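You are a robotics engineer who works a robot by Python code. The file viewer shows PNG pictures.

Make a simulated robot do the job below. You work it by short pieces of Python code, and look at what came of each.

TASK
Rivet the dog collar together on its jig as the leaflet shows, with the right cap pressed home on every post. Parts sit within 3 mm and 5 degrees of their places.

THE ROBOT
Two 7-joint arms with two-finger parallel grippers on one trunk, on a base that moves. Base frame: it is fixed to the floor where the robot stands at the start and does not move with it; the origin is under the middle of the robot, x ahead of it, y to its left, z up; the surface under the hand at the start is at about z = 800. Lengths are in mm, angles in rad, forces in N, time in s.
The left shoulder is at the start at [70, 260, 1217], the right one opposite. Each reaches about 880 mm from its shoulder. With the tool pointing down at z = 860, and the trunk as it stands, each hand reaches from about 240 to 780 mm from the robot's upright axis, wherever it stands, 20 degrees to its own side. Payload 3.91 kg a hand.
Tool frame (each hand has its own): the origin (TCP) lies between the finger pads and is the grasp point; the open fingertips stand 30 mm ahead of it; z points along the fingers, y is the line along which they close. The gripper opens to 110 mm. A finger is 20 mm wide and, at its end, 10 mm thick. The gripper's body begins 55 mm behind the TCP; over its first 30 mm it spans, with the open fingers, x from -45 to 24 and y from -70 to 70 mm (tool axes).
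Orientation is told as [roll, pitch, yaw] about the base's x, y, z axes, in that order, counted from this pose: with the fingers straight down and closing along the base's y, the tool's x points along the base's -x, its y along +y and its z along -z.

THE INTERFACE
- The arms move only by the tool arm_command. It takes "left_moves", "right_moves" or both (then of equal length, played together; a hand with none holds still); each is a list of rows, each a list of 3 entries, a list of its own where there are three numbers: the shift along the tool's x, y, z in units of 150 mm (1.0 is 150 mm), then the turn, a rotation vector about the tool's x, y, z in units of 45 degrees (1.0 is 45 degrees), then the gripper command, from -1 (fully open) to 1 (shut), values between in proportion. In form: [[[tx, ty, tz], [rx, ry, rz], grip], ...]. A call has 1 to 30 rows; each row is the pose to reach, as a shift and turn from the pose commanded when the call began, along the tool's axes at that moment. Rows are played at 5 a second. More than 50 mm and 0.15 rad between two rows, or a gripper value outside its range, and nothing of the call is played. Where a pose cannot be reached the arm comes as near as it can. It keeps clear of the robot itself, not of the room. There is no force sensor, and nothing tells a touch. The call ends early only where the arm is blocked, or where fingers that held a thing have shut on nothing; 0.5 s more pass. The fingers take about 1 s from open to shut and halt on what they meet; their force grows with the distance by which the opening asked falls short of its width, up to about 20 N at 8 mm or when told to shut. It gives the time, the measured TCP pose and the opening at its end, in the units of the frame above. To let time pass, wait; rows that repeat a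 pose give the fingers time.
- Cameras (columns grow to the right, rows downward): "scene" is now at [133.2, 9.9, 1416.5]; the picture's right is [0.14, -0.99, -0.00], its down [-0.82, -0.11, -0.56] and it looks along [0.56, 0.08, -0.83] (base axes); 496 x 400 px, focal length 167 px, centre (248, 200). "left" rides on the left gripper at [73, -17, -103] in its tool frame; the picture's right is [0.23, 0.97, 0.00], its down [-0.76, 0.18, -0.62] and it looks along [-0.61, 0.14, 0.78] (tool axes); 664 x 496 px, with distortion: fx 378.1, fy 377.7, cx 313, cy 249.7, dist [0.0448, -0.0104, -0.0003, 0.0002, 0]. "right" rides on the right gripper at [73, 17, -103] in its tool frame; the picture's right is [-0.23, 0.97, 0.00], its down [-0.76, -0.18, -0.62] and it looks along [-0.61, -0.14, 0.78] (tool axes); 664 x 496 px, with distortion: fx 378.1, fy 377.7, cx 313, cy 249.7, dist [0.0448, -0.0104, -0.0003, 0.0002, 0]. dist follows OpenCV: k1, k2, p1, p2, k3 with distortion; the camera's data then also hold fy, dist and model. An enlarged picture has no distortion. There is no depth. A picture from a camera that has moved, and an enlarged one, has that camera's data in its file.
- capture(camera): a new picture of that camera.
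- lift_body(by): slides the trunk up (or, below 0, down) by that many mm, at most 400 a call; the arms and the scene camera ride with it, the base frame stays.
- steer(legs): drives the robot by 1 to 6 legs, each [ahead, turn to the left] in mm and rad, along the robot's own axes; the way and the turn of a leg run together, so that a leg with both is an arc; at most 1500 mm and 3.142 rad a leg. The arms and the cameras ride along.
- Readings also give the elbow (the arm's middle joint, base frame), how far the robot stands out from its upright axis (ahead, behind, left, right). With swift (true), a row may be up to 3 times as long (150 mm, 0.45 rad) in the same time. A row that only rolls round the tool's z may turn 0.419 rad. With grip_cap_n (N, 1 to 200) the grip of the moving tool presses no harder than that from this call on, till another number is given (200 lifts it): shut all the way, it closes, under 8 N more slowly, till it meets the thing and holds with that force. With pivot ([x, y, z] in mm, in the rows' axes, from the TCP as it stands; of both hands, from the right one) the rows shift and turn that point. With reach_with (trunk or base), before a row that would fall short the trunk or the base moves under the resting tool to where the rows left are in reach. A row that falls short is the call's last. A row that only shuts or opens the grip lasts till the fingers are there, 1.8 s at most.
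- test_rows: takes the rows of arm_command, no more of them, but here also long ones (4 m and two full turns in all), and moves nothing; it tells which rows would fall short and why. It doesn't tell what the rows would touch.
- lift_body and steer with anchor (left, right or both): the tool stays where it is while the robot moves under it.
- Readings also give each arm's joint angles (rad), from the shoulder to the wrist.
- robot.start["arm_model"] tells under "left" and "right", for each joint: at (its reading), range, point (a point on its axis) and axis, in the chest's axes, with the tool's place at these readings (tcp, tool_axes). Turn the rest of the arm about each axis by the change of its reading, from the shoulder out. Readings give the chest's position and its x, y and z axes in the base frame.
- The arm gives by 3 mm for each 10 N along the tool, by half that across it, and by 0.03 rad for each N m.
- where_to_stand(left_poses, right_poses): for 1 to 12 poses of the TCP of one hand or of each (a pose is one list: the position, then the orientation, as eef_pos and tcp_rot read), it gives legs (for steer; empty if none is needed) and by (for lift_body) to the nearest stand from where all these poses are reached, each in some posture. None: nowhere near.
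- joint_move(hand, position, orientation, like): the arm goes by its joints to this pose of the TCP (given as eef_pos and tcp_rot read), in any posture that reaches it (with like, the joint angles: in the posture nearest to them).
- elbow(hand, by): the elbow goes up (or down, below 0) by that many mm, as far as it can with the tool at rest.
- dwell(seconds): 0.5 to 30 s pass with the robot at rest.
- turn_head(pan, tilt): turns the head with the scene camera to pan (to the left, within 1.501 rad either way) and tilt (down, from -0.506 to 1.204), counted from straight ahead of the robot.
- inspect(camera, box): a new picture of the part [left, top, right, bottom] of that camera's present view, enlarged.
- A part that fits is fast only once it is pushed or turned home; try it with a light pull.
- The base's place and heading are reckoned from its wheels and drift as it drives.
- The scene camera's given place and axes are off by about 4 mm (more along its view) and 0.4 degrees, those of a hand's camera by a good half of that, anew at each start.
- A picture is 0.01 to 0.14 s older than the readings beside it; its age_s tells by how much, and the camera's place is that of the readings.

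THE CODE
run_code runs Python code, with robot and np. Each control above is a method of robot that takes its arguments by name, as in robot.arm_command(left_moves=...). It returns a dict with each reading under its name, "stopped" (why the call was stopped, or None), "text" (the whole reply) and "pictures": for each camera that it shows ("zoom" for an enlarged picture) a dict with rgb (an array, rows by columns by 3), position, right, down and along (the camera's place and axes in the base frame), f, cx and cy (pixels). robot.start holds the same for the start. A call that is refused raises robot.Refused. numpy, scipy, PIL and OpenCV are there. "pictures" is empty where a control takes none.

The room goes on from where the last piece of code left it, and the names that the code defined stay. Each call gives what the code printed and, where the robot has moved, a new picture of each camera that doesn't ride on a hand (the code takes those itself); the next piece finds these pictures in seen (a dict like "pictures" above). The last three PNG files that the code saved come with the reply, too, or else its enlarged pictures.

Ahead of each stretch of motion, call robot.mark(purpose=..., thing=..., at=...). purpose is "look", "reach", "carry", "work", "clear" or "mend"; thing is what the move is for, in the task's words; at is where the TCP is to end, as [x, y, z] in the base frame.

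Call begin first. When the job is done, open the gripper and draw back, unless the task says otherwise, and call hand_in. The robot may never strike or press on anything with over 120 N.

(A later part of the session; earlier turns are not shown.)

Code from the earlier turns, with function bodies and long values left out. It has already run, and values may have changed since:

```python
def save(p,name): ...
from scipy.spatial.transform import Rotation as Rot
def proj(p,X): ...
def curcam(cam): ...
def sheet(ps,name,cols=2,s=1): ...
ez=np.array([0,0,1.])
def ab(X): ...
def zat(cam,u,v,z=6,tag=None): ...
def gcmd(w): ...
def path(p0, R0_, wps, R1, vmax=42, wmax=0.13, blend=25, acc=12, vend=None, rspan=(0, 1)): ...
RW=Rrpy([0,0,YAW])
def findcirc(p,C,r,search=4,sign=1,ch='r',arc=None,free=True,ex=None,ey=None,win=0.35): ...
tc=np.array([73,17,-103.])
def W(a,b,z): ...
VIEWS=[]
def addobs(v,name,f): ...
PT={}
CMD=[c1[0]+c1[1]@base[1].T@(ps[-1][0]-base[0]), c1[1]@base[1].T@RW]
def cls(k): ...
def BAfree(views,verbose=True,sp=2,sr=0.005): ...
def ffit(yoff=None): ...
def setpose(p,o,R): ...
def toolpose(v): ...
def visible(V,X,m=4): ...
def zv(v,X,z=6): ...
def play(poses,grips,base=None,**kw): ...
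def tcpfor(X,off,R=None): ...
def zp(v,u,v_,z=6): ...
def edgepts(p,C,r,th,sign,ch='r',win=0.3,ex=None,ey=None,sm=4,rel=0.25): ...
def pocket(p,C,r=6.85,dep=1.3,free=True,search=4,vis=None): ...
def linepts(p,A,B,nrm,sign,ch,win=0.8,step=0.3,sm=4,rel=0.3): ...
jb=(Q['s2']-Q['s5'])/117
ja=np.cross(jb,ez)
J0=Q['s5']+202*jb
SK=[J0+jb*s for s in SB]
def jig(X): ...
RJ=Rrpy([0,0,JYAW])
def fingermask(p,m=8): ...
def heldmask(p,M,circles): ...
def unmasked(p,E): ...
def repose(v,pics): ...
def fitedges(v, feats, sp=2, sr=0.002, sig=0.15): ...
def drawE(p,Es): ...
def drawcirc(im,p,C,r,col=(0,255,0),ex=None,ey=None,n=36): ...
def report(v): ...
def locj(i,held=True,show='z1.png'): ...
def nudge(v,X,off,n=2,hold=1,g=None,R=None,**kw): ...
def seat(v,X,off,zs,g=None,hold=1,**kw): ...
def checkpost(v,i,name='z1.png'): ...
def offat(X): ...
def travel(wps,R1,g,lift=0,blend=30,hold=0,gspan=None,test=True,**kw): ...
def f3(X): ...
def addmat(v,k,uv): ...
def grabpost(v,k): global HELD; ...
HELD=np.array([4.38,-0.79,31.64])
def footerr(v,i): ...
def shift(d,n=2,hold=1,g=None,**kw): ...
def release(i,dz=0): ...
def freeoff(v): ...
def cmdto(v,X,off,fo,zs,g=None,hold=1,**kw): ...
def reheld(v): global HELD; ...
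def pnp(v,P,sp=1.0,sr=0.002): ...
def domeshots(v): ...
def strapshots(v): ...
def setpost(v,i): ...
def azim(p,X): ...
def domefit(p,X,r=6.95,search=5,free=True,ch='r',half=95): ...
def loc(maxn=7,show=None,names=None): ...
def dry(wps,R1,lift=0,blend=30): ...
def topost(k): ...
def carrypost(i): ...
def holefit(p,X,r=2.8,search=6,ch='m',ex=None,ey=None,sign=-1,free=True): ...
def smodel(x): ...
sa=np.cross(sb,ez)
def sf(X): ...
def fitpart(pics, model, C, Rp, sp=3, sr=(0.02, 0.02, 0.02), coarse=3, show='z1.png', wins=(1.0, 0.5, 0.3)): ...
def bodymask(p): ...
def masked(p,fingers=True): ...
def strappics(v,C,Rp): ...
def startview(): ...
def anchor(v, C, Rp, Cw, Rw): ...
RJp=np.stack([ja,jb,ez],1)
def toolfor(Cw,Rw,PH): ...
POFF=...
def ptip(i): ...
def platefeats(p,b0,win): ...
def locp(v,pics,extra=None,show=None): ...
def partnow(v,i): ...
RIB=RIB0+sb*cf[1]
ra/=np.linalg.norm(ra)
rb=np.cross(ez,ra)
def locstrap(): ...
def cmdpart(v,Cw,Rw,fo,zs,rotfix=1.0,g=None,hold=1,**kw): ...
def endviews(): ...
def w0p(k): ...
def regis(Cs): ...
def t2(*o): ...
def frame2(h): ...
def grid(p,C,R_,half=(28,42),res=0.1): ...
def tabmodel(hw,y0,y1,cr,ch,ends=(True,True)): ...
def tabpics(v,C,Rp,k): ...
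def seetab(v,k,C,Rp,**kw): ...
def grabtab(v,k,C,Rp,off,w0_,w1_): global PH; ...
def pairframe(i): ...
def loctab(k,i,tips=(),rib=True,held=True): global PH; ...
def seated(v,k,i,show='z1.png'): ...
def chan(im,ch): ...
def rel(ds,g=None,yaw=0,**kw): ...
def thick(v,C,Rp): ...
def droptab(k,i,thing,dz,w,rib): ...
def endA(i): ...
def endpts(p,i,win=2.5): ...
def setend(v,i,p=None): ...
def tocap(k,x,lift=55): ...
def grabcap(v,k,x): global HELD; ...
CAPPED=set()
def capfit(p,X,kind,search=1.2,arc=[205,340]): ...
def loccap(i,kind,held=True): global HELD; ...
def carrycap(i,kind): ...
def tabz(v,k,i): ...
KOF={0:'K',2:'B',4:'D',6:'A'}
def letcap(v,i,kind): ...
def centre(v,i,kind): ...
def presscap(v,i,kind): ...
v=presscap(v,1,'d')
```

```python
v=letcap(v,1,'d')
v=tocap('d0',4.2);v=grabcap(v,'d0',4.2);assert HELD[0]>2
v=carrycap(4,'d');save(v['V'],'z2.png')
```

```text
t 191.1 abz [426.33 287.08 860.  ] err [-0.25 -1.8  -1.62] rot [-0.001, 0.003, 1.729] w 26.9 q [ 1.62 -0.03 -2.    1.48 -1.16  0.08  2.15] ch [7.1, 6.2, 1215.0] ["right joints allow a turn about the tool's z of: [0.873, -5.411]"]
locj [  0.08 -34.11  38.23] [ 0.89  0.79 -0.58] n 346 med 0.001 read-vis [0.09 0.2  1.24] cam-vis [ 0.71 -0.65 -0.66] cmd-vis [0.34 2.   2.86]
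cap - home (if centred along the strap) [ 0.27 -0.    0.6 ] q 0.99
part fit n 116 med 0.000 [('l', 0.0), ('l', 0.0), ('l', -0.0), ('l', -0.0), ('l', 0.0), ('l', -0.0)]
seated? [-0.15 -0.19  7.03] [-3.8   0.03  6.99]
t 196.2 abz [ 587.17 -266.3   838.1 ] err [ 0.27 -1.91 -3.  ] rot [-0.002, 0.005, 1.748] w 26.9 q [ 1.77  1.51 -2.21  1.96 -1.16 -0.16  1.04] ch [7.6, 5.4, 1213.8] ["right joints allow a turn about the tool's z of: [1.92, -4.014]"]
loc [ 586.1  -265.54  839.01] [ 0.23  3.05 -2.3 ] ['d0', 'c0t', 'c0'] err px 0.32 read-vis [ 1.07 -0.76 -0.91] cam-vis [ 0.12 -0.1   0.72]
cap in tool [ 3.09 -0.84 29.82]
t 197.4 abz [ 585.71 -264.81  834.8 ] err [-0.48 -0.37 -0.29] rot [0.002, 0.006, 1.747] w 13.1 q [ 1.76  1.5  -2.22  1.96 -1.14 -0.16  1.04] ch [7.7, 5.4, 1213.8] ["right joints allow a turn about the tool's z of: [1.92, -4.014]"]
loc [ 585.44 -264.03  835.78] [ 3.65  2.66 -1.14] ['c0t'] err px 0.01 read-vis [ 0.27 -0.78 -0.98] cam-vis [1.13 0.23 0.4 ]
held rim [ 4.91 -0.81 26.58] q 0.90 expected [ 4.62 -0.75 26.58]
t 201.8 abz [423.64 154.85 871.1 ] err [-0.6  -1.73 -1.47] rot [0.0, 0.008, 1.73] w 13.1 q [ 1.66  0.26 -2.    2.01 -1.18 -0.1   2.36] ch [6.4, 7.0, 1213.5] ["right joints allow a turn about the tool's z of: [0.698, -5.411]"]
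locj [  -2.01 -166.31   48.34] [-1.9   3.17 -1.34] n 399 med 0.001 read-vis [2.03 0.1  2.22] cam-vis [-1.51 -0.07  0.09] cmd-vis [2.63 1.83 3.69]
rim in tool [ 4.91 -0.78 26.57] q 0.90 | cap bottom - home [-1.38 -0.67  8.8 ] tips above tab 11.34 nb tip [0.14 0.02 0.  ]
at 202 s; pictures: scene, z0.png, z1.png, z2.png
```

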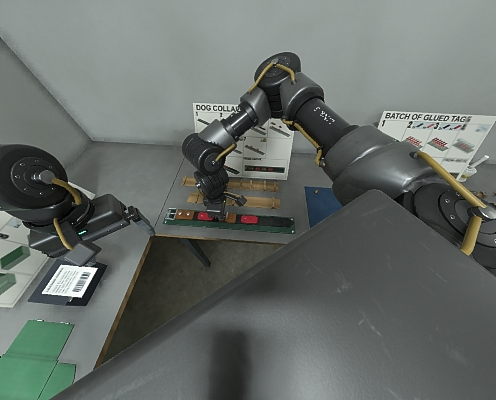

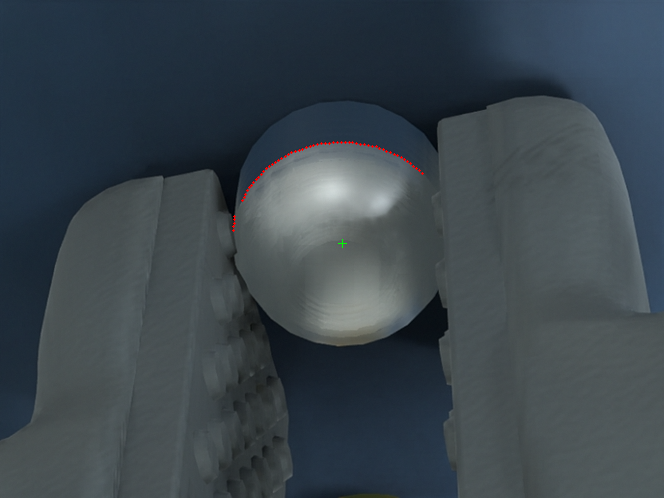

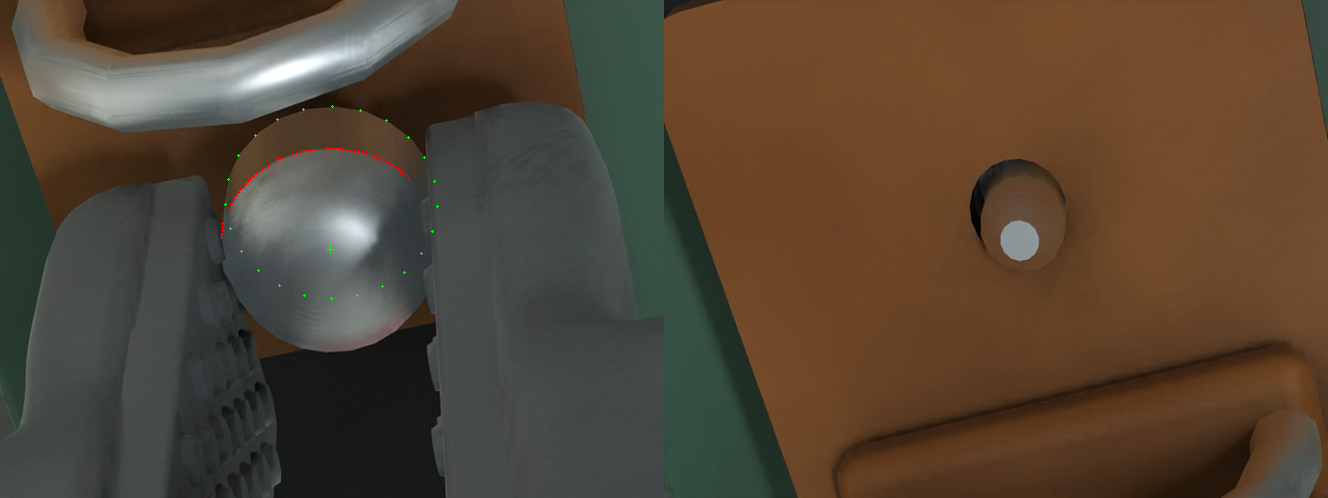

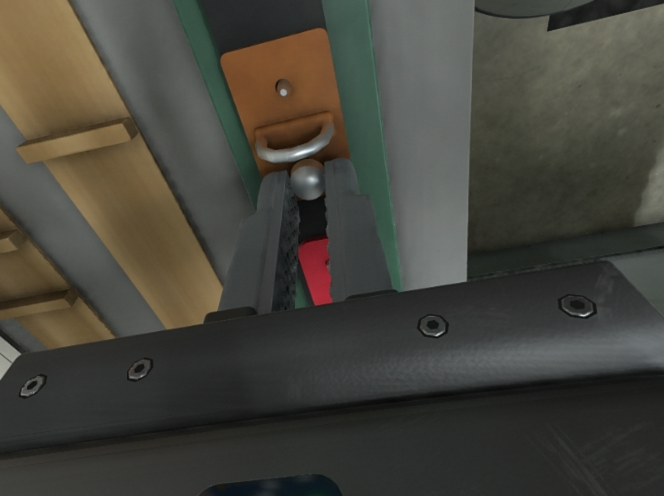

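```python
p=v['cp'];f=v['cf'];g=findcirc(p,f['C'],7.01,search=1.2,arc=[25,150],free=False,ch='b');FAR=g['C']-f['C'];print(ab(FAR),g['q'])
_capfit=capfit
def capfit(p,X,kind,search=1.2):
    if kind=='d' and USEFAR[0]:
        g=findcirc(p,X+FAR,7.01,search=search,arc=[25,150],free=False,ch='b');g['C']=g['C']-FAR;g['uv']=proj(p,g['C']);return g
    return _capfit(p,X,kind,search)
USEFAR=[True]
v=centre(v,4,'d');v=presscap(v,4,'d')
```

```text
[0.34 0.5  0.  ] 0.6507936507936508
t 202.5 abz [424.55 155.39 867.2 ] err [-0.92 -1.66 -2.47] rot [0.0, 0.008, 1.73] w 13.1 q [ 1.65  0.26 -2.    2.01 -1.18 -0.1   2.35] ch [6.5, 6.9, 1213.5] ["right joints allow a turn about the tool's z of: [0.698, -5.411]"]
locj [  -0.37 -166.     46.34] [ 0.52  4.12 -0.95] n 397 med 0.001 read-vis [1.29 0.37 0.33] cam-vis [ 0.31 -0.74 -0.04] cmd-vis [2.21 2.03 2.8 ]
rim in tool [ 4.91 -0.77 26.59] q 0.68 | cap bottom - home [ 0.17 -0.39  6.77] tips above tab 9.34 nb tip [0.2  0.03 0.  ]
t 203.7 abz [425.8  155.57 861.7 ] err [ 0.3  -1.75 -0.2 ] rot [0.0, 0.008, 1.728] w 13.1 q [ 1.64  0.26 -2.    1.99 -1.17 -0.11  2.34] ch [6.2, 6.8, 1213.6] ["right joints allow a turn about the tool's z of: [0.698, -5.411]"]
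locj [   0.35 -165.73   40.31] [ 1.74  4.51 -1.59] n 386 med 0.001 read-vis [1.82 0.29 0.86] cam-vis [-0.11  1.23 -0.46] cmd-vis [1.52 2.05 1.06]
rim in tool [ 4.91 -0.75 26.6 ] q 0.67 | cap bottom - home [ 0.82 -0.13  0.74] tips above tab 3.31 nb tip [0.25 0.04 0.  ]
t 204.5 abz [423.03 155.97 859.2 ] err [-2.19 -1.43  3.3 ] rot [0.0, 0.01, 1.728] w 13.2 q [ 1.63  0.26 -2.    1.98 -1.17 -0.11  2.33] ch [6.7, 5.1, 1213.7] ["right joints allow a turn about the tool's z of: [0.698, -5.411]"]
locj [  -0.24 -165.17   37.8 ] [ 0.37  4.53 -1.79] n 386 med 0.001 read-vis [-0.38  0.12  0.87] cam-vis [-0.95 -0.37 -0.78] cmd-vis [ 1.81  1.54 -2.43]
rim in tool [ 4.91 -0.77 25.33] q 0.73 | cap bottom - home [ 0.3   0.44 -0.5 ] tips above tab 0.80 nb tip [0.22 0.04 0.  ]
part fit n 220 med 0.000 [('l', 0.0), ('l', -0.0), ('l', 0.0), ('l', -0.0), ('l', -0.0), ('l', -0.0)]
seated? [ 0.47 -0.4   7.21] [0.41 0.01 3.37]
t 205.8 abz [423.51 156.39 861.1 ] err [-1.71 -1.01 -1.83] rot [0.001, 0.008, 1.73] w 13.1 q [ 1.64  0.25 -2.02  1.99 -1.16 -0.12  2.34] ch [8.0, 6.1, 1216.9] ["right joints allow a turn about the tool's z of: [0.698, -5.411]"]
locj [  -0.67 -165.55   39.28] [ 2.77  2.24 -1.68] n 388 med 0.000 read-vis [0.54 0.91 1.29] cam-vis [ 0.8  -0.62 -0.31] cmd-vis [2.24 1.91 3.12]
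rim in tool [ 4.91 -0.76 25.31] q 0.71 | cap bottom - home [-0.21  0.13  0.98] tips above tab 2.28 nb tip [-0.07 -0.01  0.  ]
part fit n 224 med 0.001 [('l', 0.0), ('l', -0.0), ('l', 0.01), ('l', 0.0), ('l', -0.0), ('l', 0.0), ('l', -0.0)]
seated? [-0.04 -0.44  8.34] [-7.33 -0.02  0.08]
at 206 s; pictures: scene, z1.png
```

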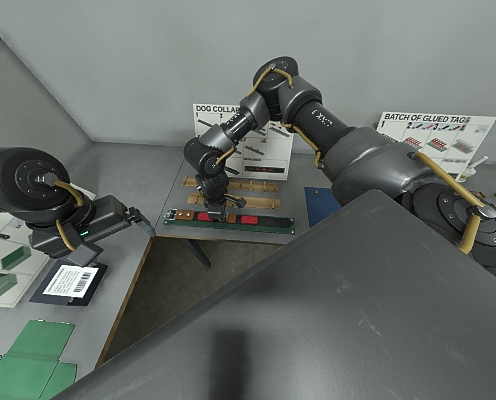

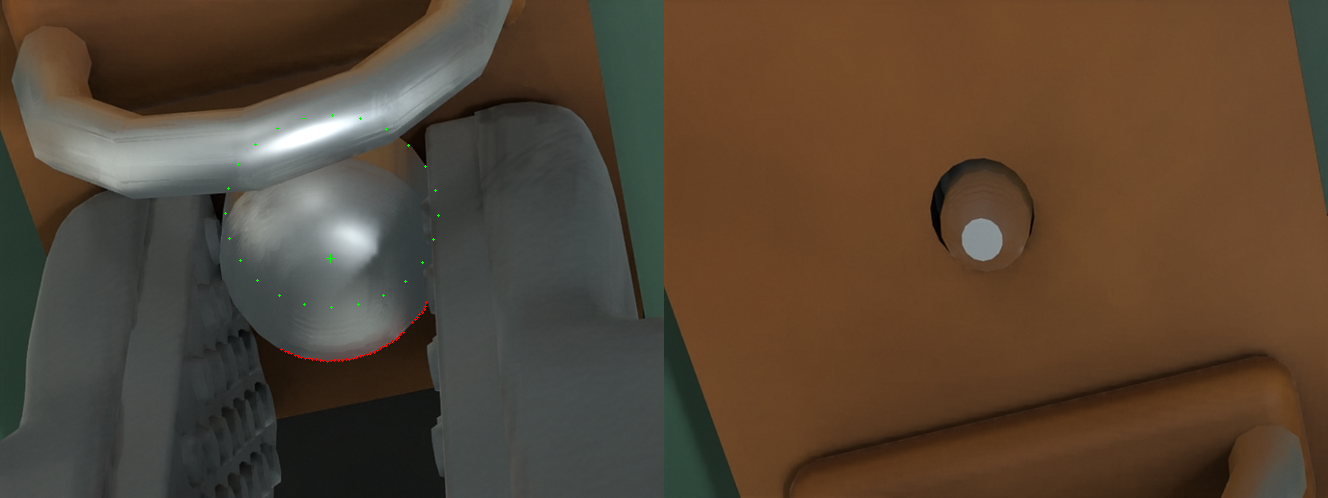

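```python
v=letcap(v,4,'d');USEFAR[0]=False
v=tocap('d3',-3,lift=60);v=grabcap(v,'d3',-3);assert HELD[0]<-1
v=carrycap(5,'d');save(v['V'],'z2.png')
```

```text
t 206.7 abz [424.35 157.67 859.7 ] err [-0.87  0.27 -1.66] rot [0.001, 0.008, 1.728] w 26.9 q [ 1.64  0.25 -2.02  1.98 -1.15 -0.11  2.33] ch [7.9, 6.1, 1216.9] ["right joints allow a turn about the tool's z of: [0.698, -5.411]"]
locj [  -0.04 -164.55   37.84] [ 1.35  4.87 -2.  ] n 334 med 0.000 read-vis [0.73 1.19 1.33] cam-vis [-0.98  0.46  0.42] cmd-vis [1.6  0.93 2.98]
cap - home (if centred along the strap) [ 0.06 -0.    1.13] q 0.71
part fit n 193 med 0.000 [('l', -0.0), ('l', -0.0), ('l', 0.0), ('l', -0.0), ('l', -0.0), ('l', -0.0), ('l', -0.0)]
seated? [ 0.45 -0.01  7.18] [0.22 0.02 3.08]
tab end 4 -15.599999999999994 0.008
Traceback (most recent call last):
  File "code105", line 3, in <module>
    v=tocap('d3',-3,lift=60);v=grabcap(v,'d3',-3);assert HELD[0]<-1
  File "code93", line 10, in tocap
    travel([W(497,-120,885),tg+ez*32,tg],RW,gcmd(27),lift=lift,blend=25,gspan=(0.2,0.5))
    ~~~~~~^^^^^^^^^^^^^^^^^^^^^^^^^^^^^^^^^^^^^^^^^^^^^^^^^^^^^^^^^^^^^^^^^^^^^^^^^^^^^^
  File "code39", line 15, in travel
    if 'every row' not in t: raise Exception(t)
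                             ^^^^^^^^^^^^^^^^^^
Exception: right hand would fall short: row 13, 14 (row 13: joint 3, 4 at its end (1 is at the shoulder); short by 11.0 mm and 0.0 rad; another posture of the arm reaches the last pose; with reach_with the robot looks for a place from which the rows are in reach)
at 207 s; pictures: scene, z1.png
```

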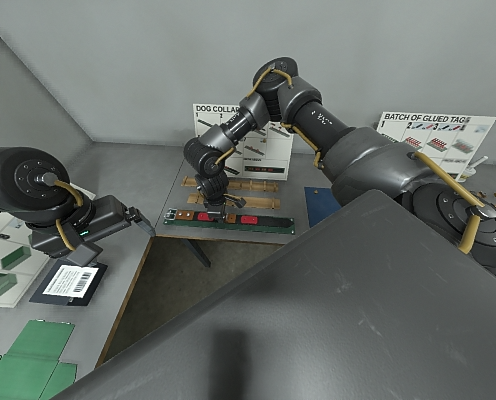

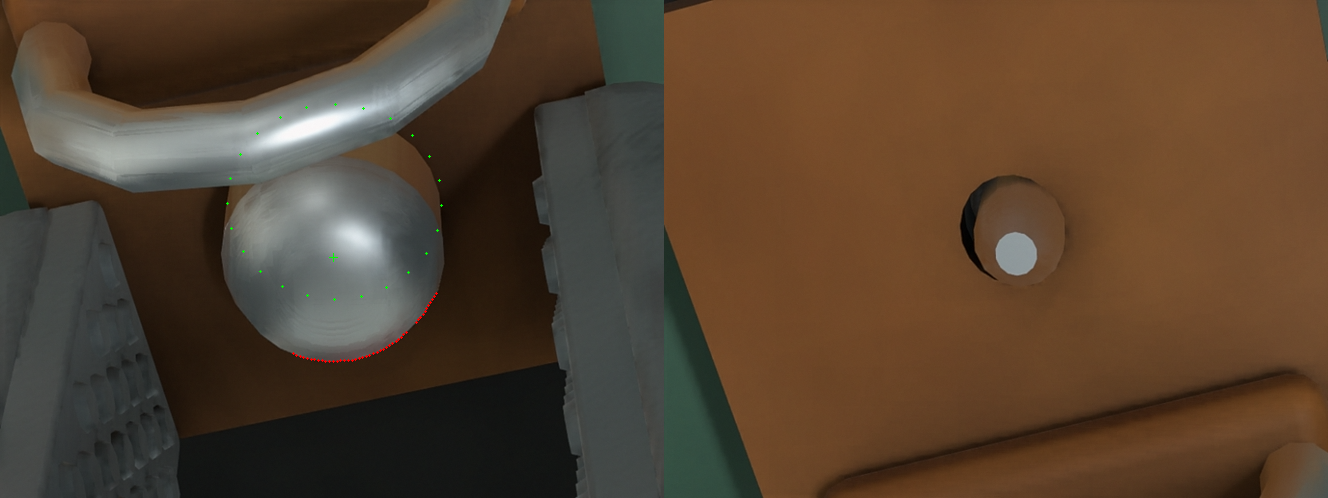

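```python
VIAS=[[W(497,-120,886)],[W(502,-110,886),W(488,-225,876)],[W(515,-110,886),W(500,-255,872)]]
def pickvia(mk,R,lift,blend):
    for via in VIAS:
        if 'every row' in dry(mk(via),R,lift,blend)[1]: return mk(via)
    raise Exception('no path')
def tocap(k,x,lift=55):
    tg=tcpfor(PT[k],[x,-0.75,30.5],RW);w=pickvia(lambda via:via+[tg+ez*32,tg],RW,lift,25)
    robot.mark(purpose='reach',thing='dome cap' if k[0]=='d' else 'spike cap',at=f3(tg-ez*4.5))
    travel(w,RW,gcmd(27),lift=lift,blend=25,gspan=(0.2,0.5))
    v=loc();o,R=toolpose(v);print('cap in tool',R.T@(PT[k]-o));return v
def carrycap(i,kind):
    tg=tcpfor(ptip(i)+ez*(6+5),HELD,RJ);w=pickvia(lambda via:via[::-1]+[tg+ez*(42 if i<6 else 26),tg],RJ,34,22)
    robot.mark(purpose='carry',thing='dome cap' if kind=='d' else 'spike cap',at=f3(tg-ez*7))
    travel(w,RJ,1,lift=34,blend=22,hold=1)
    return loccap(i,kind)
v=tocap('d3',-3,lift=60);v=grabcap(v,'d3',-3);assert HELD[0]<-1
v=carrycap(5,'d');save(v['V'],'z2.png')
```

```text
t 210.4 abz [ 443.35 -257.45  871.5 ] err [ 7.45  6.77 30.03] rot [0.002, 0.005, 1.749] w 26.9 q [ 1.68  1.67 -2.1   2.52 -1.33 -0.35  1.44] ch [7.1, 5.6, 1215.4] ['right hand out of reach, approached as far as the arm can: row 15 (row 15: joint 4 at its end (1 is at the shoulder); short by 4.0 mm and 0.0 rad)', "right joints allow a turn about the tool's z of: [1.571, -4.363]"]
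loc [ 443.41 -255.88  870.6 ] [ 2.63  2.04 -1.04] ['d3', 'c2t', 'c0'] err px 0.13 read-vis [-0.06 -1.57  0.9 ] cam-vis [-0.65 -2.06  0.48]
cap in tool [ 5.45  7.54 61.43]
t 211.6 abz [ 436.71 -267.73  836.  ] err [ 1.69 -3.34  0.89] rot [0.002, 0.006, 1.748] w 12.6 q [ 1.59  1.66 -2.2   2.44 -1.15 -0.46  1.3 ] ch [6.8, 5.2, 1215.4] ["right joints allow a turn about the tool's z of: [1.571, -4.189]"]
loc [ 436.44 -265.54  835.57] [ 4.48  2.47 -1.34] ['c3t', 'c2t', 'c2', 'c0'] err px 0.33 read-vis [ 0.27 -2.19  0.43] cam-vis [-0.37 -0.94 -0.15]
held rim [-4.02 -0.69 26.36] q 0.79 expected [-4.16 -0.75 26.36]
t 215.4 abz [434.39 122.72 901.  ] err [10.55  6.95 28.78] rot [-0.002, 0.001, 1.728] w 12.6 q [ 1.71  0.37 -1.96  2.14 -1.22 -0.07  2.37] ch [7.4, 6.5, 1213.8] ["right joints allow a turn about the tool's z of: [0.698, -5.411]"]
locj [  10.55 -198.92   78.94] [-0.15 -0.86 -2.31] n 442 med 0.001 read-vis [0.84 0.81 1.52] cam-vis [-1.75  0.16 -0.94] cmd-vis [ -9.71  -6.14 -27.25]
rim in tool [-4.02 -0.64 26.29] q 0.37 | cap bottom - home [10.99  7.68 39.66] tips above tab 41.94 nb tip None
at 215 s; pictures: scene, z0.png, z1.png, z2.png
```

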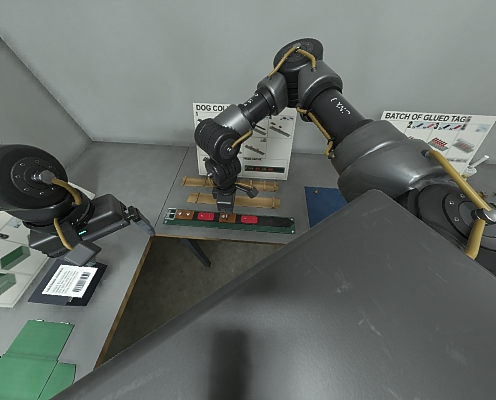

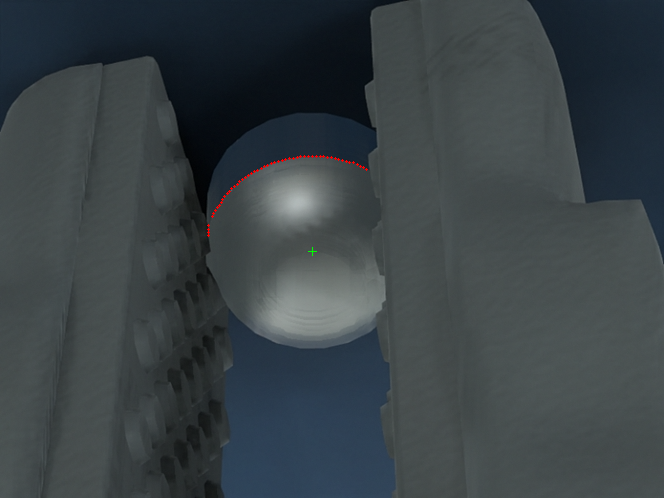

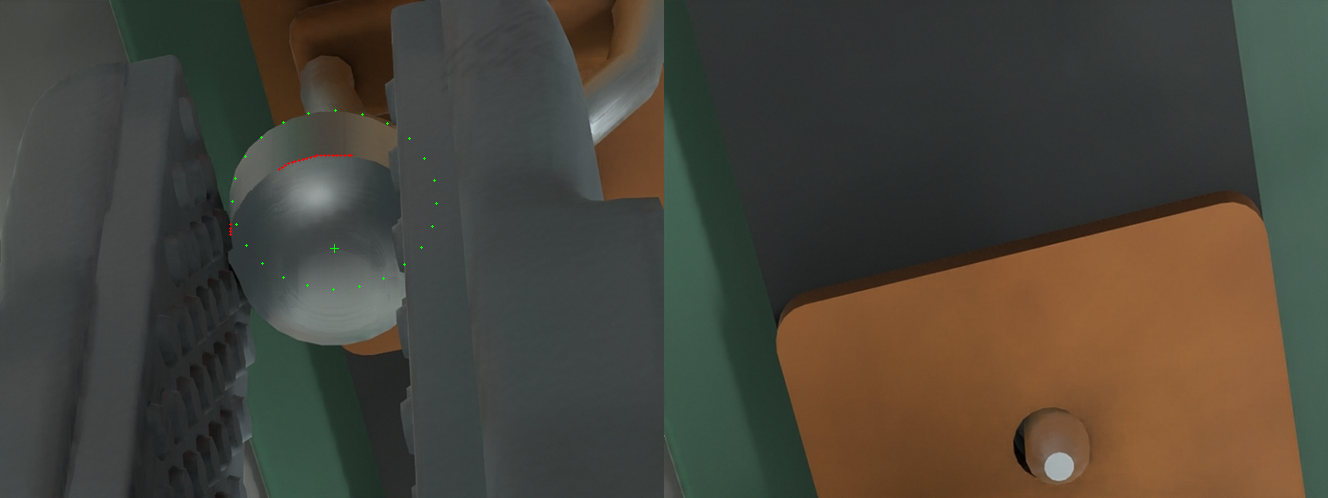

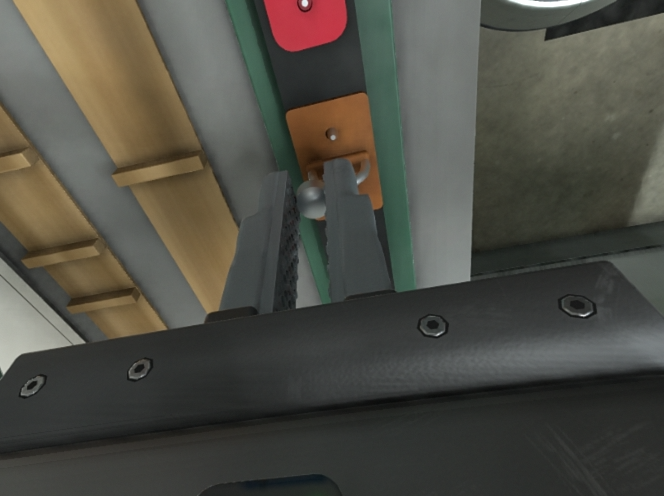

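```python
for v_ in VIEWS[-3:]: v_['contact']=True
o,R=toolpose(v);dp,dr=offat(o);print(ab(dp),dr*1000,Rot.from_matrix(CMD[1]@R.T).as_rotvec()*1000)
CMD[0]=o+dp
_play2=play
def play(poses,grips,base=None,**kw):
    r=_play2(poses,grips,base,**kw)
    if r.get('stopped') or 'out of reach' in r['text'] or 'blocked' in r['text']: raise Exception('call ended short')
    return r
p=zv(v,ptip(5));f=findcirc(p,ptip(5),1.14,search=2,ch='b');d=f['C']-ptip(5);print('tip5',d@RJp,f['q']);POFF[5]=(POFF[5][0]+d@ja,POFF[5][1]+d@jb)
tg=tcpfor(ptip(5)+ez*(6+3),HELD,R)
ps=path(o,R,[tg+ez*24,tg],R,blend=8,acc=8,vend=6);play(ps+ps[-1:],1,(o,R))
v=loccap(5,'d')
```

```text
[1.54 1.4  2.82] [-0.2  -2.54 -0.17] [-1.2  -2.51  2.11]
tip5 [ 0.   -0.03  0.  ] 1.0
t 216.7 abz [424.23 114.29 868.9 ] err [ 1.87 -0.13  1.21] rot [-0.002, 0.001, 1.728] w 12.6 q [ 1.65  0.35 -2.    2.14 -1.19 -0.16  2.38] ch [7.4, 6.3, 1213.8] ["right joints allow a turn about the tool's z of: [0.524, -5.411]"]
locj [   0.42 -207.07   47.22] [ 0.18 -0.44 -1.66] n 406 med 0.001 read-vis [0.96 0.35 1.15] cam-vis [-1.11  0.24 -0.57] cmd-vis [0.72 1.8  2.75]
rim in tool [-4.02 -0.67 26.3 ] q 0.75 | cap bottom - home [ 0.88 -0.47  7.92] tips above tab 10.22 nb tip None
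at 217 s; pictures: scene, z1.png
```

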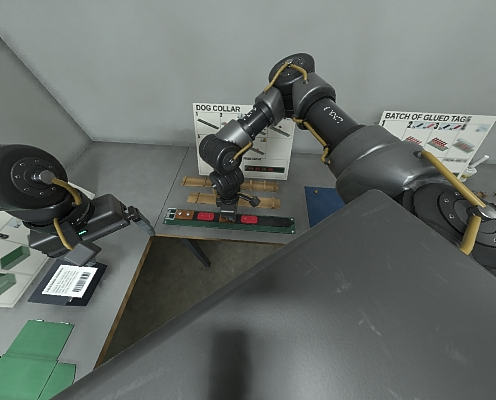

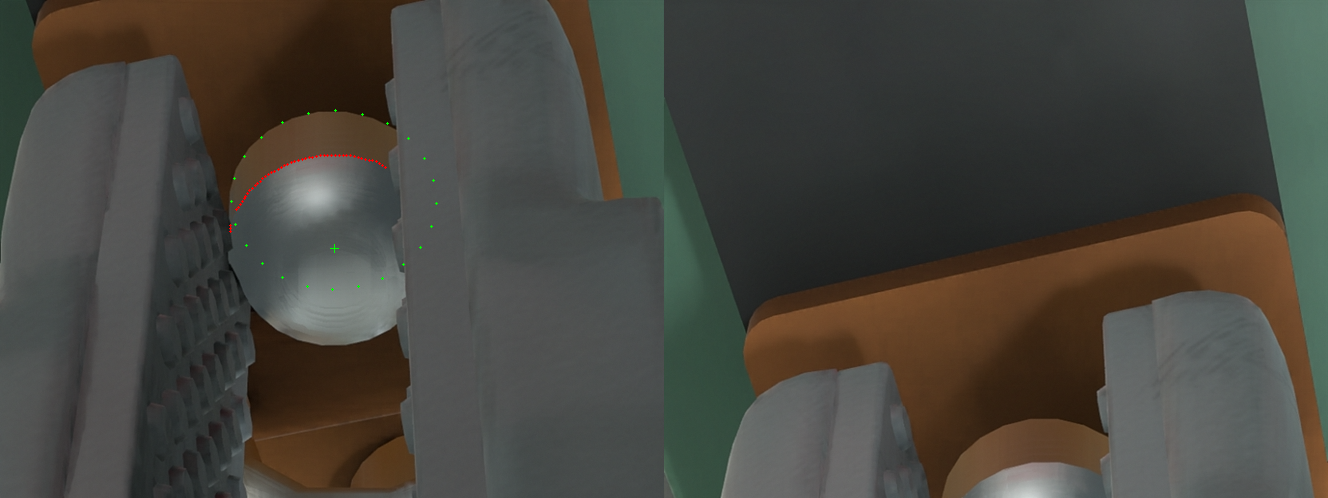

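```python
v=presscap(v,5,'d')
```

```text
t 217.9 abz [423.61 114.81 862.  ] err [ 0.27 -1.27  0.43] rot [-0.002, 0.001, 1.728] w 12.6 q [ 1.63  0.35 -2.01  2.13 -1.19 -0.17  2.38] ch [7.2, 6.1, 1213.9] ["right joints allow a turn about the tool's z of: [0.698, -5.411]"]
locj [  -1.43 -206.35   39.71] [-1.43 -1.33 -1.8 ] n 396 med 0.001 read-vis [2.18 0.11 1.75] cam-vis [ 0.05 -0.53  0.27] cmd-vis [1.91 1.38 1.33]
rim in tool [-4.02 -0.67 26.31] q 0.78 | cap bottom - home [-0.92  0.29  0.41] tips above tab 2.71 nb tip None
t 219.0 abz [423.14 115.61 857.8 ] err [-0.65 -0.33  2.23] rot [-0.002, -0.001, 1.73] w 12.6 q [ 1.62  0.35 -2.01  2.13 -1.19 -0.18  2.37] ch [6.1, 6.6, 1214.0] ["right joints allow a turn about the tool's z of: [0.698, -5.411]"]
locj [  -1.33 -206.51   37.74] [ 0.04 -5.91 -1.38] n 392 med 0.002 read-vis [ 1.62  1.06 -0.48] cam-vis [ 0.54 -0.27  0.73] cmd-vis [ 2.27  1.39 -2.7 ]
rim in tool [-4.02 -0.8  24.75] q 0.72 | cap bottom - home [-0.75  0.26  0.02] tips above tab 0.74 nb tip None
part fit n 125 med 0.000 [('l', 0.0), ('l', -0.0), ('l', 0.0), ('l', 0.0), ('l', 0.0)]
seated? [-0.23  0.02  7.02] [ 0.01  0.   -1.21]
t 219.9 abz [422.82 114.95 861.3 ] err [-0.97 -0.98 -1.55] rot [-0.001, 0.001, 1.728] w 12.6 q [ 1.63  0.35 -2.    2.13 -1.19 -0.17  2.38] ch [7.6, 5.2, 1213.8] ["right joints allow a turn about the tool's z of: [0.698, -5.411]"]
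locj [  -0.86 -207.72   40.11] [ 0.73 -0.22 -1.56] n 395 med 0.002 read-vis [0.85 1.63 0.66] cam-vis [0.   1.36 0.07] cmd-vis [1.82 2.61 2.21]
rim in tool [-4.02 -0.78 24.71] q 0.71 | cap bottom - home [-0.31 -1.12  2.4 ] tips above tab 3.11 nb tip None
part fit n 131 med 0.007 [('l', 0.0), ('l', 0.01), ('l', -0.0), ('l', -0.01), ('l', 0.0)]
seated? [0.04 0.07 7.09] [ 0.07  0.02 -0.35]
at 220 s; pictures: scene, z1.png
```

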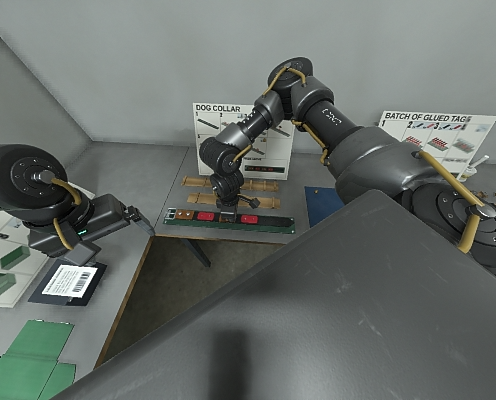

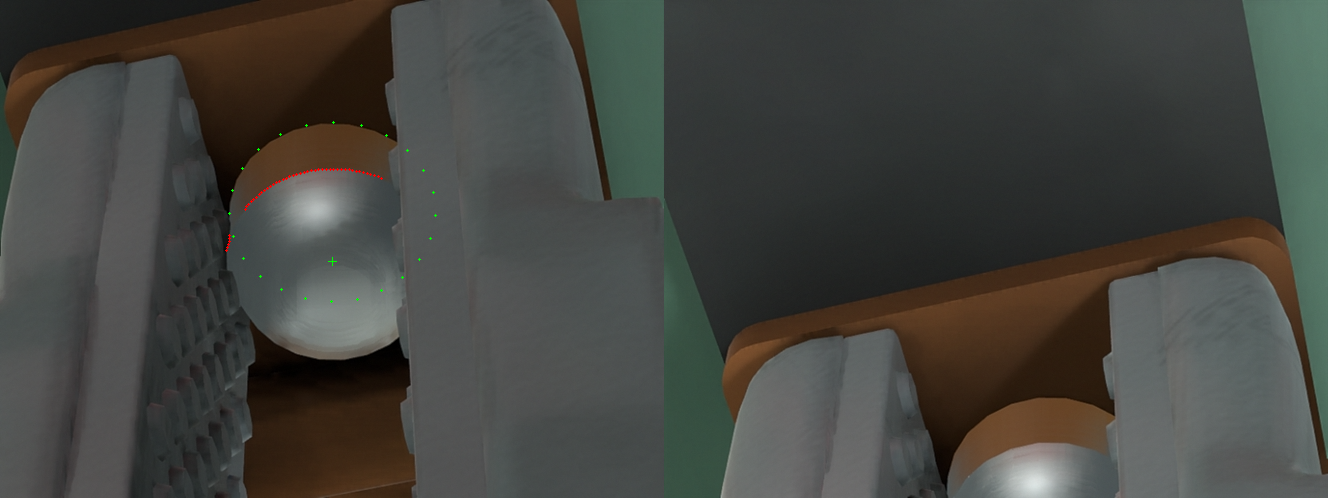

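```python
robot.mark(purpose='mend',thing='dome cap',at=f3(tcpfor(ptip(5)+ez*1.2,HELD,RJ)))
P_=(CMD[0]+0.3*ja+0.9*jb-2.3*ez,CMD[1]);play([P_]*3,[1,1,gcmd(21)])
v=loccap(5,'d',held=False);tabz(v,'D',4)
o,R=toolpose(v);X=v['cf']['C'];print('cap if on the tab',(X-ptip(5))@RJp,'in tool',R.T@(X-o))
```

```text
t 220.8 abz [423.47 115.14 859.5 ] err [-0.65 -1.68 -1.05] rot [0.001, 0.001, 1.728] w 20.8 q [ 1.62  0.35 -2.    2.12 -1.19 -0.18  2.37] ch [7.6, 5.3, 1213.9] ["right joints allow a turn about the tool's z of: [0.698, -5.411]"]
locj [  -1.16 -206.55   37.83] [ 2.13  0.44 -1.88] n 393 med 0.001 read-vis [1.77 0.65 1.14] cam-vis [-0.38 -0.04  1.05] cmd-vis [2.41 2.33 2.19]
cap - home (if centred along the strap) [0.17 0.   0.21] q 0.96
part fit n 115 med 0.000 [('l', 0.0), ('l', 0.0), ('l', 0.0), ('l', 0.0)]
seated? [0.43 0.   7.15] [ 0.38 -0.02  2.33]
cap if on the tab [0.2  0.12 1.2 ] in tool [-4.12 -1.62 24.83]
at 221 s; pictures: scene, z1.png
```

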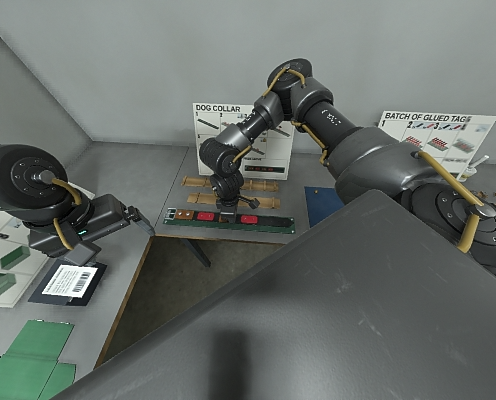

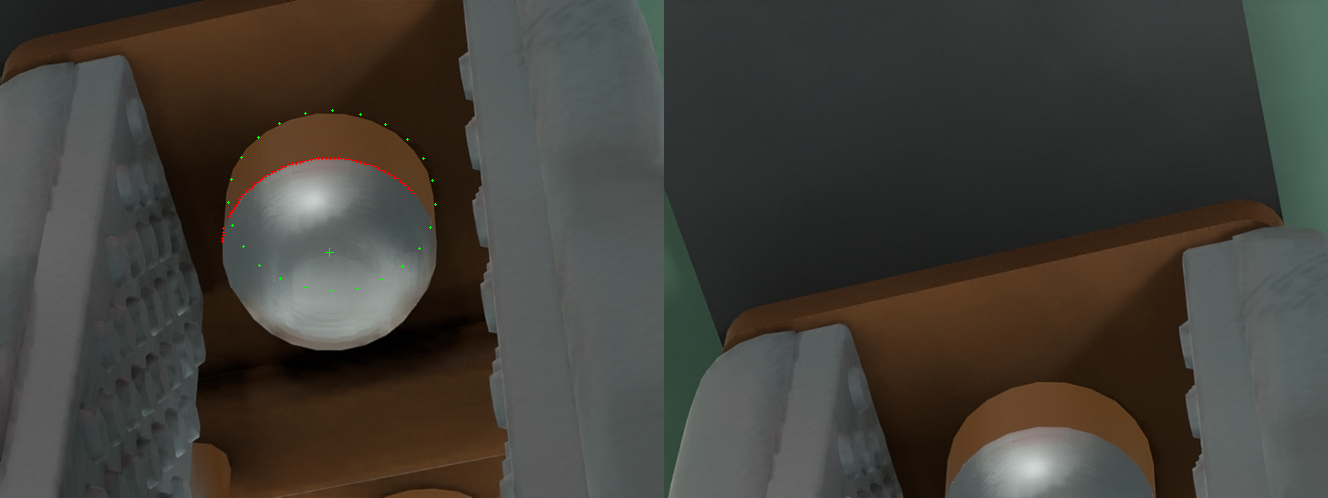

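```python
base=toolpose(v);tg=tcpfor(X,[-2.2,-0.75,26.9],base[1])
play([(tg,base[1])]*3,[gcmd(21),gcmd(21),1],base)
v=loccap(5,'d',held=False);o,R=toolpose(v);HELD=R.T@(v['cf']['C']-o);print('held',HELD)
assert 25.8<HELD[2]<28.3
rel([(0,0,z) for z in (2,4.5,7,7)])
v=loccap(5,'d');tabz(v,'D',4)
```

```text
t 221.9 abz [422.97 117.47 861.2 ] err [0.36 1.07 0.77] rot [0.001, 0.003, 1.728] w 12.5 q [ 1.63  0.34 -2.    2.12 -1.19 -0.17  2.37] ch [7.7, 5.3, 1213.9] ["right joints allow a turn about the tool's z of: [0.698, -5.411]"]
locj [  -0.56 -203.85   40.52] [ 2.07  0.39 -1.9 ] n 396 med 0.001 read-vis [0.62 0.28 0.15] cam-vis [-0.72  0.51 -0.78] cmd-vis [2.66 1.54 1.57]
cap - home (if centred along the strap) [-0.05  0.    0.34] q 0.82
held [-1.48 -0.83 27.52]
t 222.8 abz [423.74 117.23 868.4 ] err [-1.27 -1.51 -1.22] rot [0.002, 0.003, 1.727] w 12.4 q [ 1.64  0.35 -1.99  2.13 -1.2  -0.16  2.38] ch [7.7, 5.4, 1213.9] ["right joints allow a turn about the tool's z of: [0.524, -5.411]"]
locj [   0.09 -207.01   46.51] [ 4.11 -1.29 -2.15] n 403 med 0.001 read-vis [0.81 3.21 1.35] cam-vis [ 1.31  1.79 -0.13] cmd-vis [2.07 4.72 2.58]
rim in tool [-1.48 -0.82 27.51] q 0.84 | cap bottom - home [ 0.56 -2.92  6.  ] tips above tab 9.51 nb tip None
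part fit n 159 med 0.000 [('l', 0.0), ('l', -0.0), ('l', 0.0), ('l', -0.0), ('l', 0.0)]
seated? [0.69 0.16 7.08] [-0.15  0.01  1.87]
at 223 s; pictures: scene, z1.png
```

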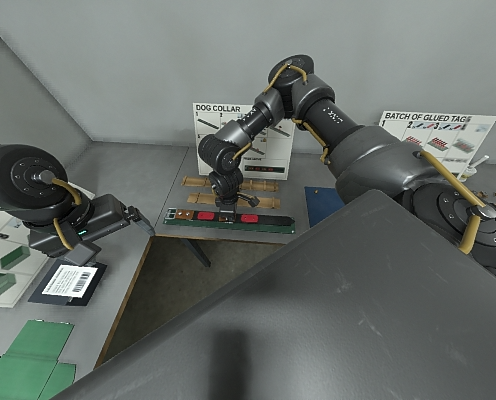

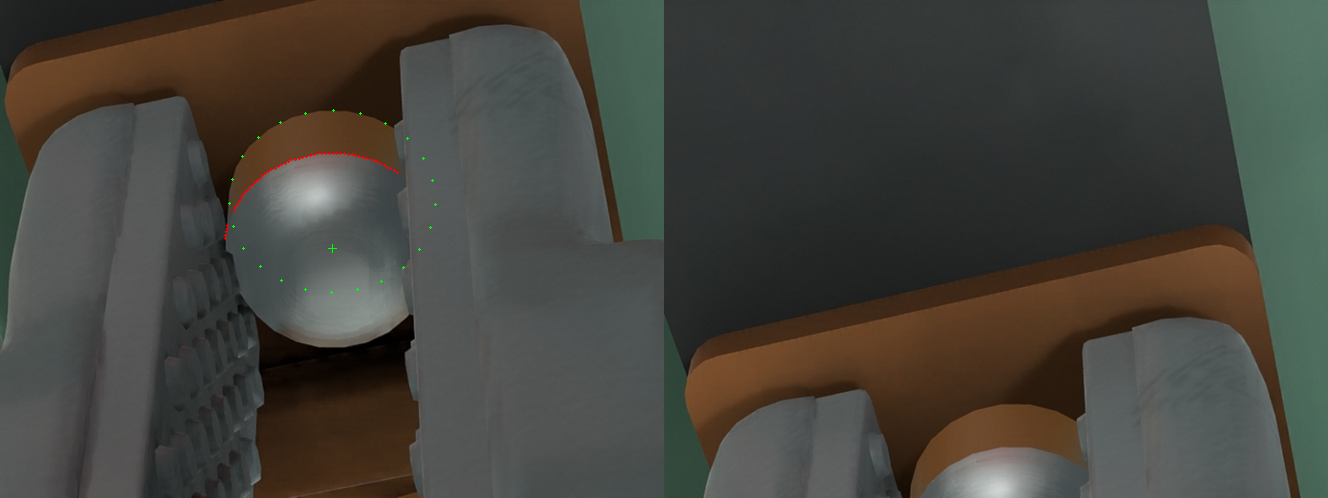

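```python
def ribcheck(v):
    pr=zv(v,RIB-sa*8);E=linepts(pr,RIB-ra*22,RIB+ra*20,rb,-1,'r',win=4);d=(E-RIB)@rb;print('rib residual',np.median(d),np.percentile(d,[20,80]));return drawE(pr,[E])
a_=ribcheck(v);v2=loccap(5,'d');b_=ribcheck(v2)
SC=curcam('scene');LC=curcam('left')
sheet([a_,zat('left',*proj(LC,SK[0]+ez*8+jb*15)),zat('scene',*proj(SC,SK[1]+ez*8)),zat('scene',*proj(SC,SK[7]+ez*8))],'z2.png',s=1.1)
```

```text
rib residual -2.6199999999999912 [-2.66 -2.1 ]
locj [   0.09 -207.01   46.52] [ 4.1  -1.27 -2.14] n 403 med 0.001 read-vis [0.81 3.21 1.35] cam-vis [ 1.31  1.78 -0.13] cmd-vis [2.07 4.72 2.58]
rim in tool [-1.48 -0.82 27.51] q 0.84 | cap bottom - home [ 0.56 -2.92  6.  ] tips above tab 9.52 nb tip None
rib residual -2.6199999999999846 [-2.66 -2.1 ]
at 223 s; pictures: z1.png, z2.png
```

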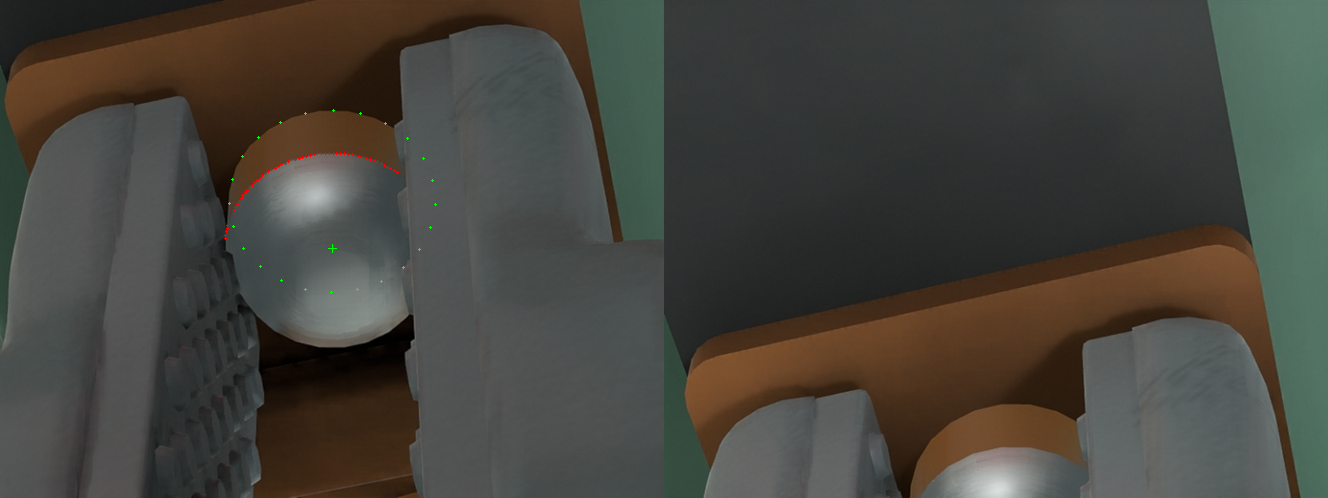

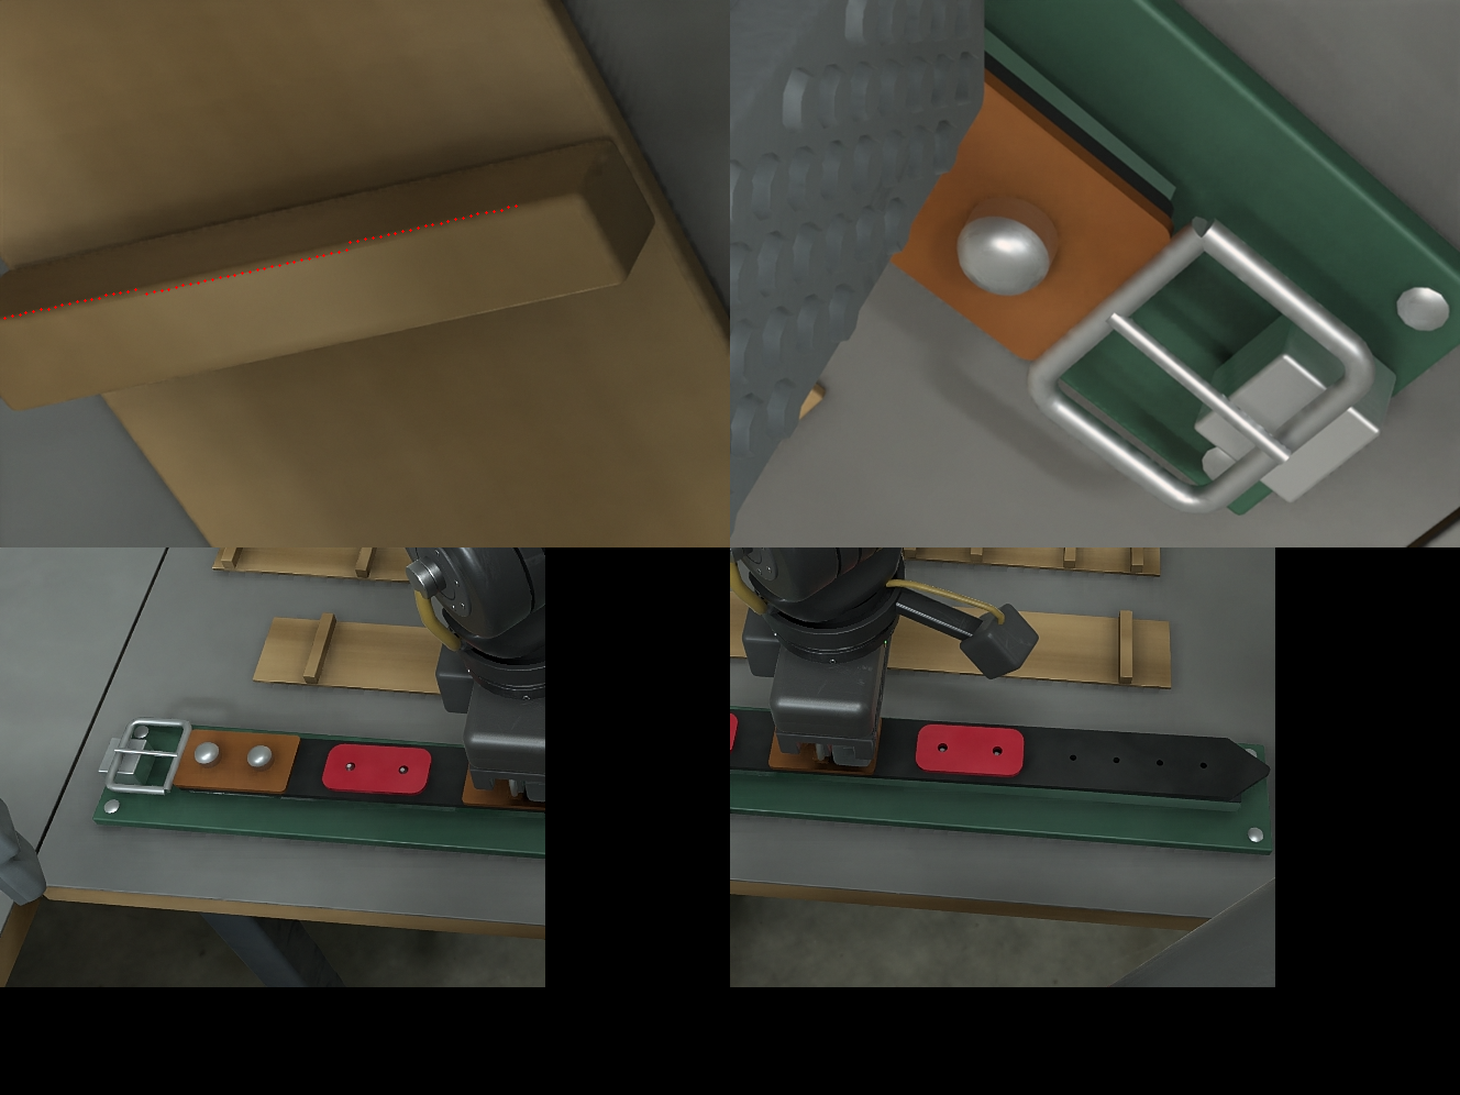

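```python
for v_ in VIEWS[-4:]: v_['contact']=True
def locc(i=5,kind='d'):
    v=startview();o,R=toolpose(v);b0=jig(o)[1]
    pics=[masked(zv(v,J0+ja*a_+jb*(b0+b_)-ez*15)) for a_,b_ in [(34,-45),(-34,-45),(34,-15),(-34,-15),(-34,25)]];pr=zv(v,RIB-sa*8)
    def extra(v):
        repose(v,[pr]);E=linepts(pr,RIB-ra*22,RIB+ra*20,rb,-1,'r',win=3,sm=16);return [('l',E,RIB,rb)]
    locp(v,pics,extra);o,R=toolpose(v);p=zv(v,o+R@HELD);f=capfit(p,o+R@HELD,kind);t=R.T@(f['C']-o)-tc;T=tc+t*(HELD[0]-tc[0])/t[0]
    v['e']=(o+R@(T+[0,0,6])-SK[i])@RJp-[0,0,7];print('rim in tool',T,'cap bottom - pocket axis/home',v['e']);v['contact']=True
    p6=zv(v,ptip(6));im=np.clip(p6['rgb']*1.5,0,255).astype(np.uint8);drawcirc(im,p6,SK[6]+ez*11.8,1.14,n=8)
    SC=curcam('scene');LC=curcam('left')
    sheet([im,zat('left',*proj(LC,(SK[2]+SK[3])/2+ez*8)),zat('scene',*proj(SC,SK[1]+ez*8)),zat('scene',*proj(SC,SK[7]+ez*8))],'z2.png',s=1.1)
    return v
print(POFF);v=locc()
e=v['e'];rel([(-0.75*e[0],-0.7*(e[1]+0.15),-(e[2]-2.9)*f) for f in (0.4,0.8,1,1)]);v=locc()
```

```text
{0: (np.float64(0.40242386699921107), np.float64(-0.5768488523954124)), 1: (np.float64(0.23051450277478952), np.float64(-0.5713923362859498)), 2: (np.float64(0.30654877669284086), np.float64(-0.5373698107282778)), 3: (np.float64(0.2850756937008265), np.float64(-0.46119868732849345)), 4: (np.float64(0.20761346272460818), np.float64(-0.6625354505824248)), 5: (np.float64(0.2150789092243705), np.float64(-0.5698041373087542)), 6: (np.float64(0.4654155112100572), np.float64(-0.4229629318497457)), 7: (np.float64(0.5176429177137297), np.float64(-0.33044950242142235))}
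locj [   0.11 -204.58   46.54] [ 4.38 -1.87 -2.16] n 491 med 0.018 read-vis [0.74 0.78 1.33] cam-vis [ 1.24 -0.64 -0.16] cmd-vis [2.01 2.29 2.55]
rim in tool [-1.48 -0.82 27.51] cap bottom - pocket axis/home [ 0.78 -1.04  6.03]
t 223.7 abz [423.94 116.07 865.4 ] err [-0.49 -3.29 -1.09] rot [0.002, 0.003, 1.727] w 12.4 q [ 1.64  0.35 -2.    2.13 -1.2  -0.16  2.38] ch [7.7, 5.3, 1213.9] ["right joints allow a turn about the tool's z of: [0.698, -5.411]"]
locj [  -0.27 -204.15   44.65] [ 3.03 -0.38 -1.77] n 495 med 0.015 read-vis [ 1.3  -0.81  0.22] cam-vis [-0.06  0.26 -0.74] cmd-vis [1.8  2.48 1.32]
rim in tool [-1.48 -0.81 27.5 ] cap bottom - pocket axis/home [ 0.45 -0.65  4.15]
at 224 s; pictures: scene, z2.png
```

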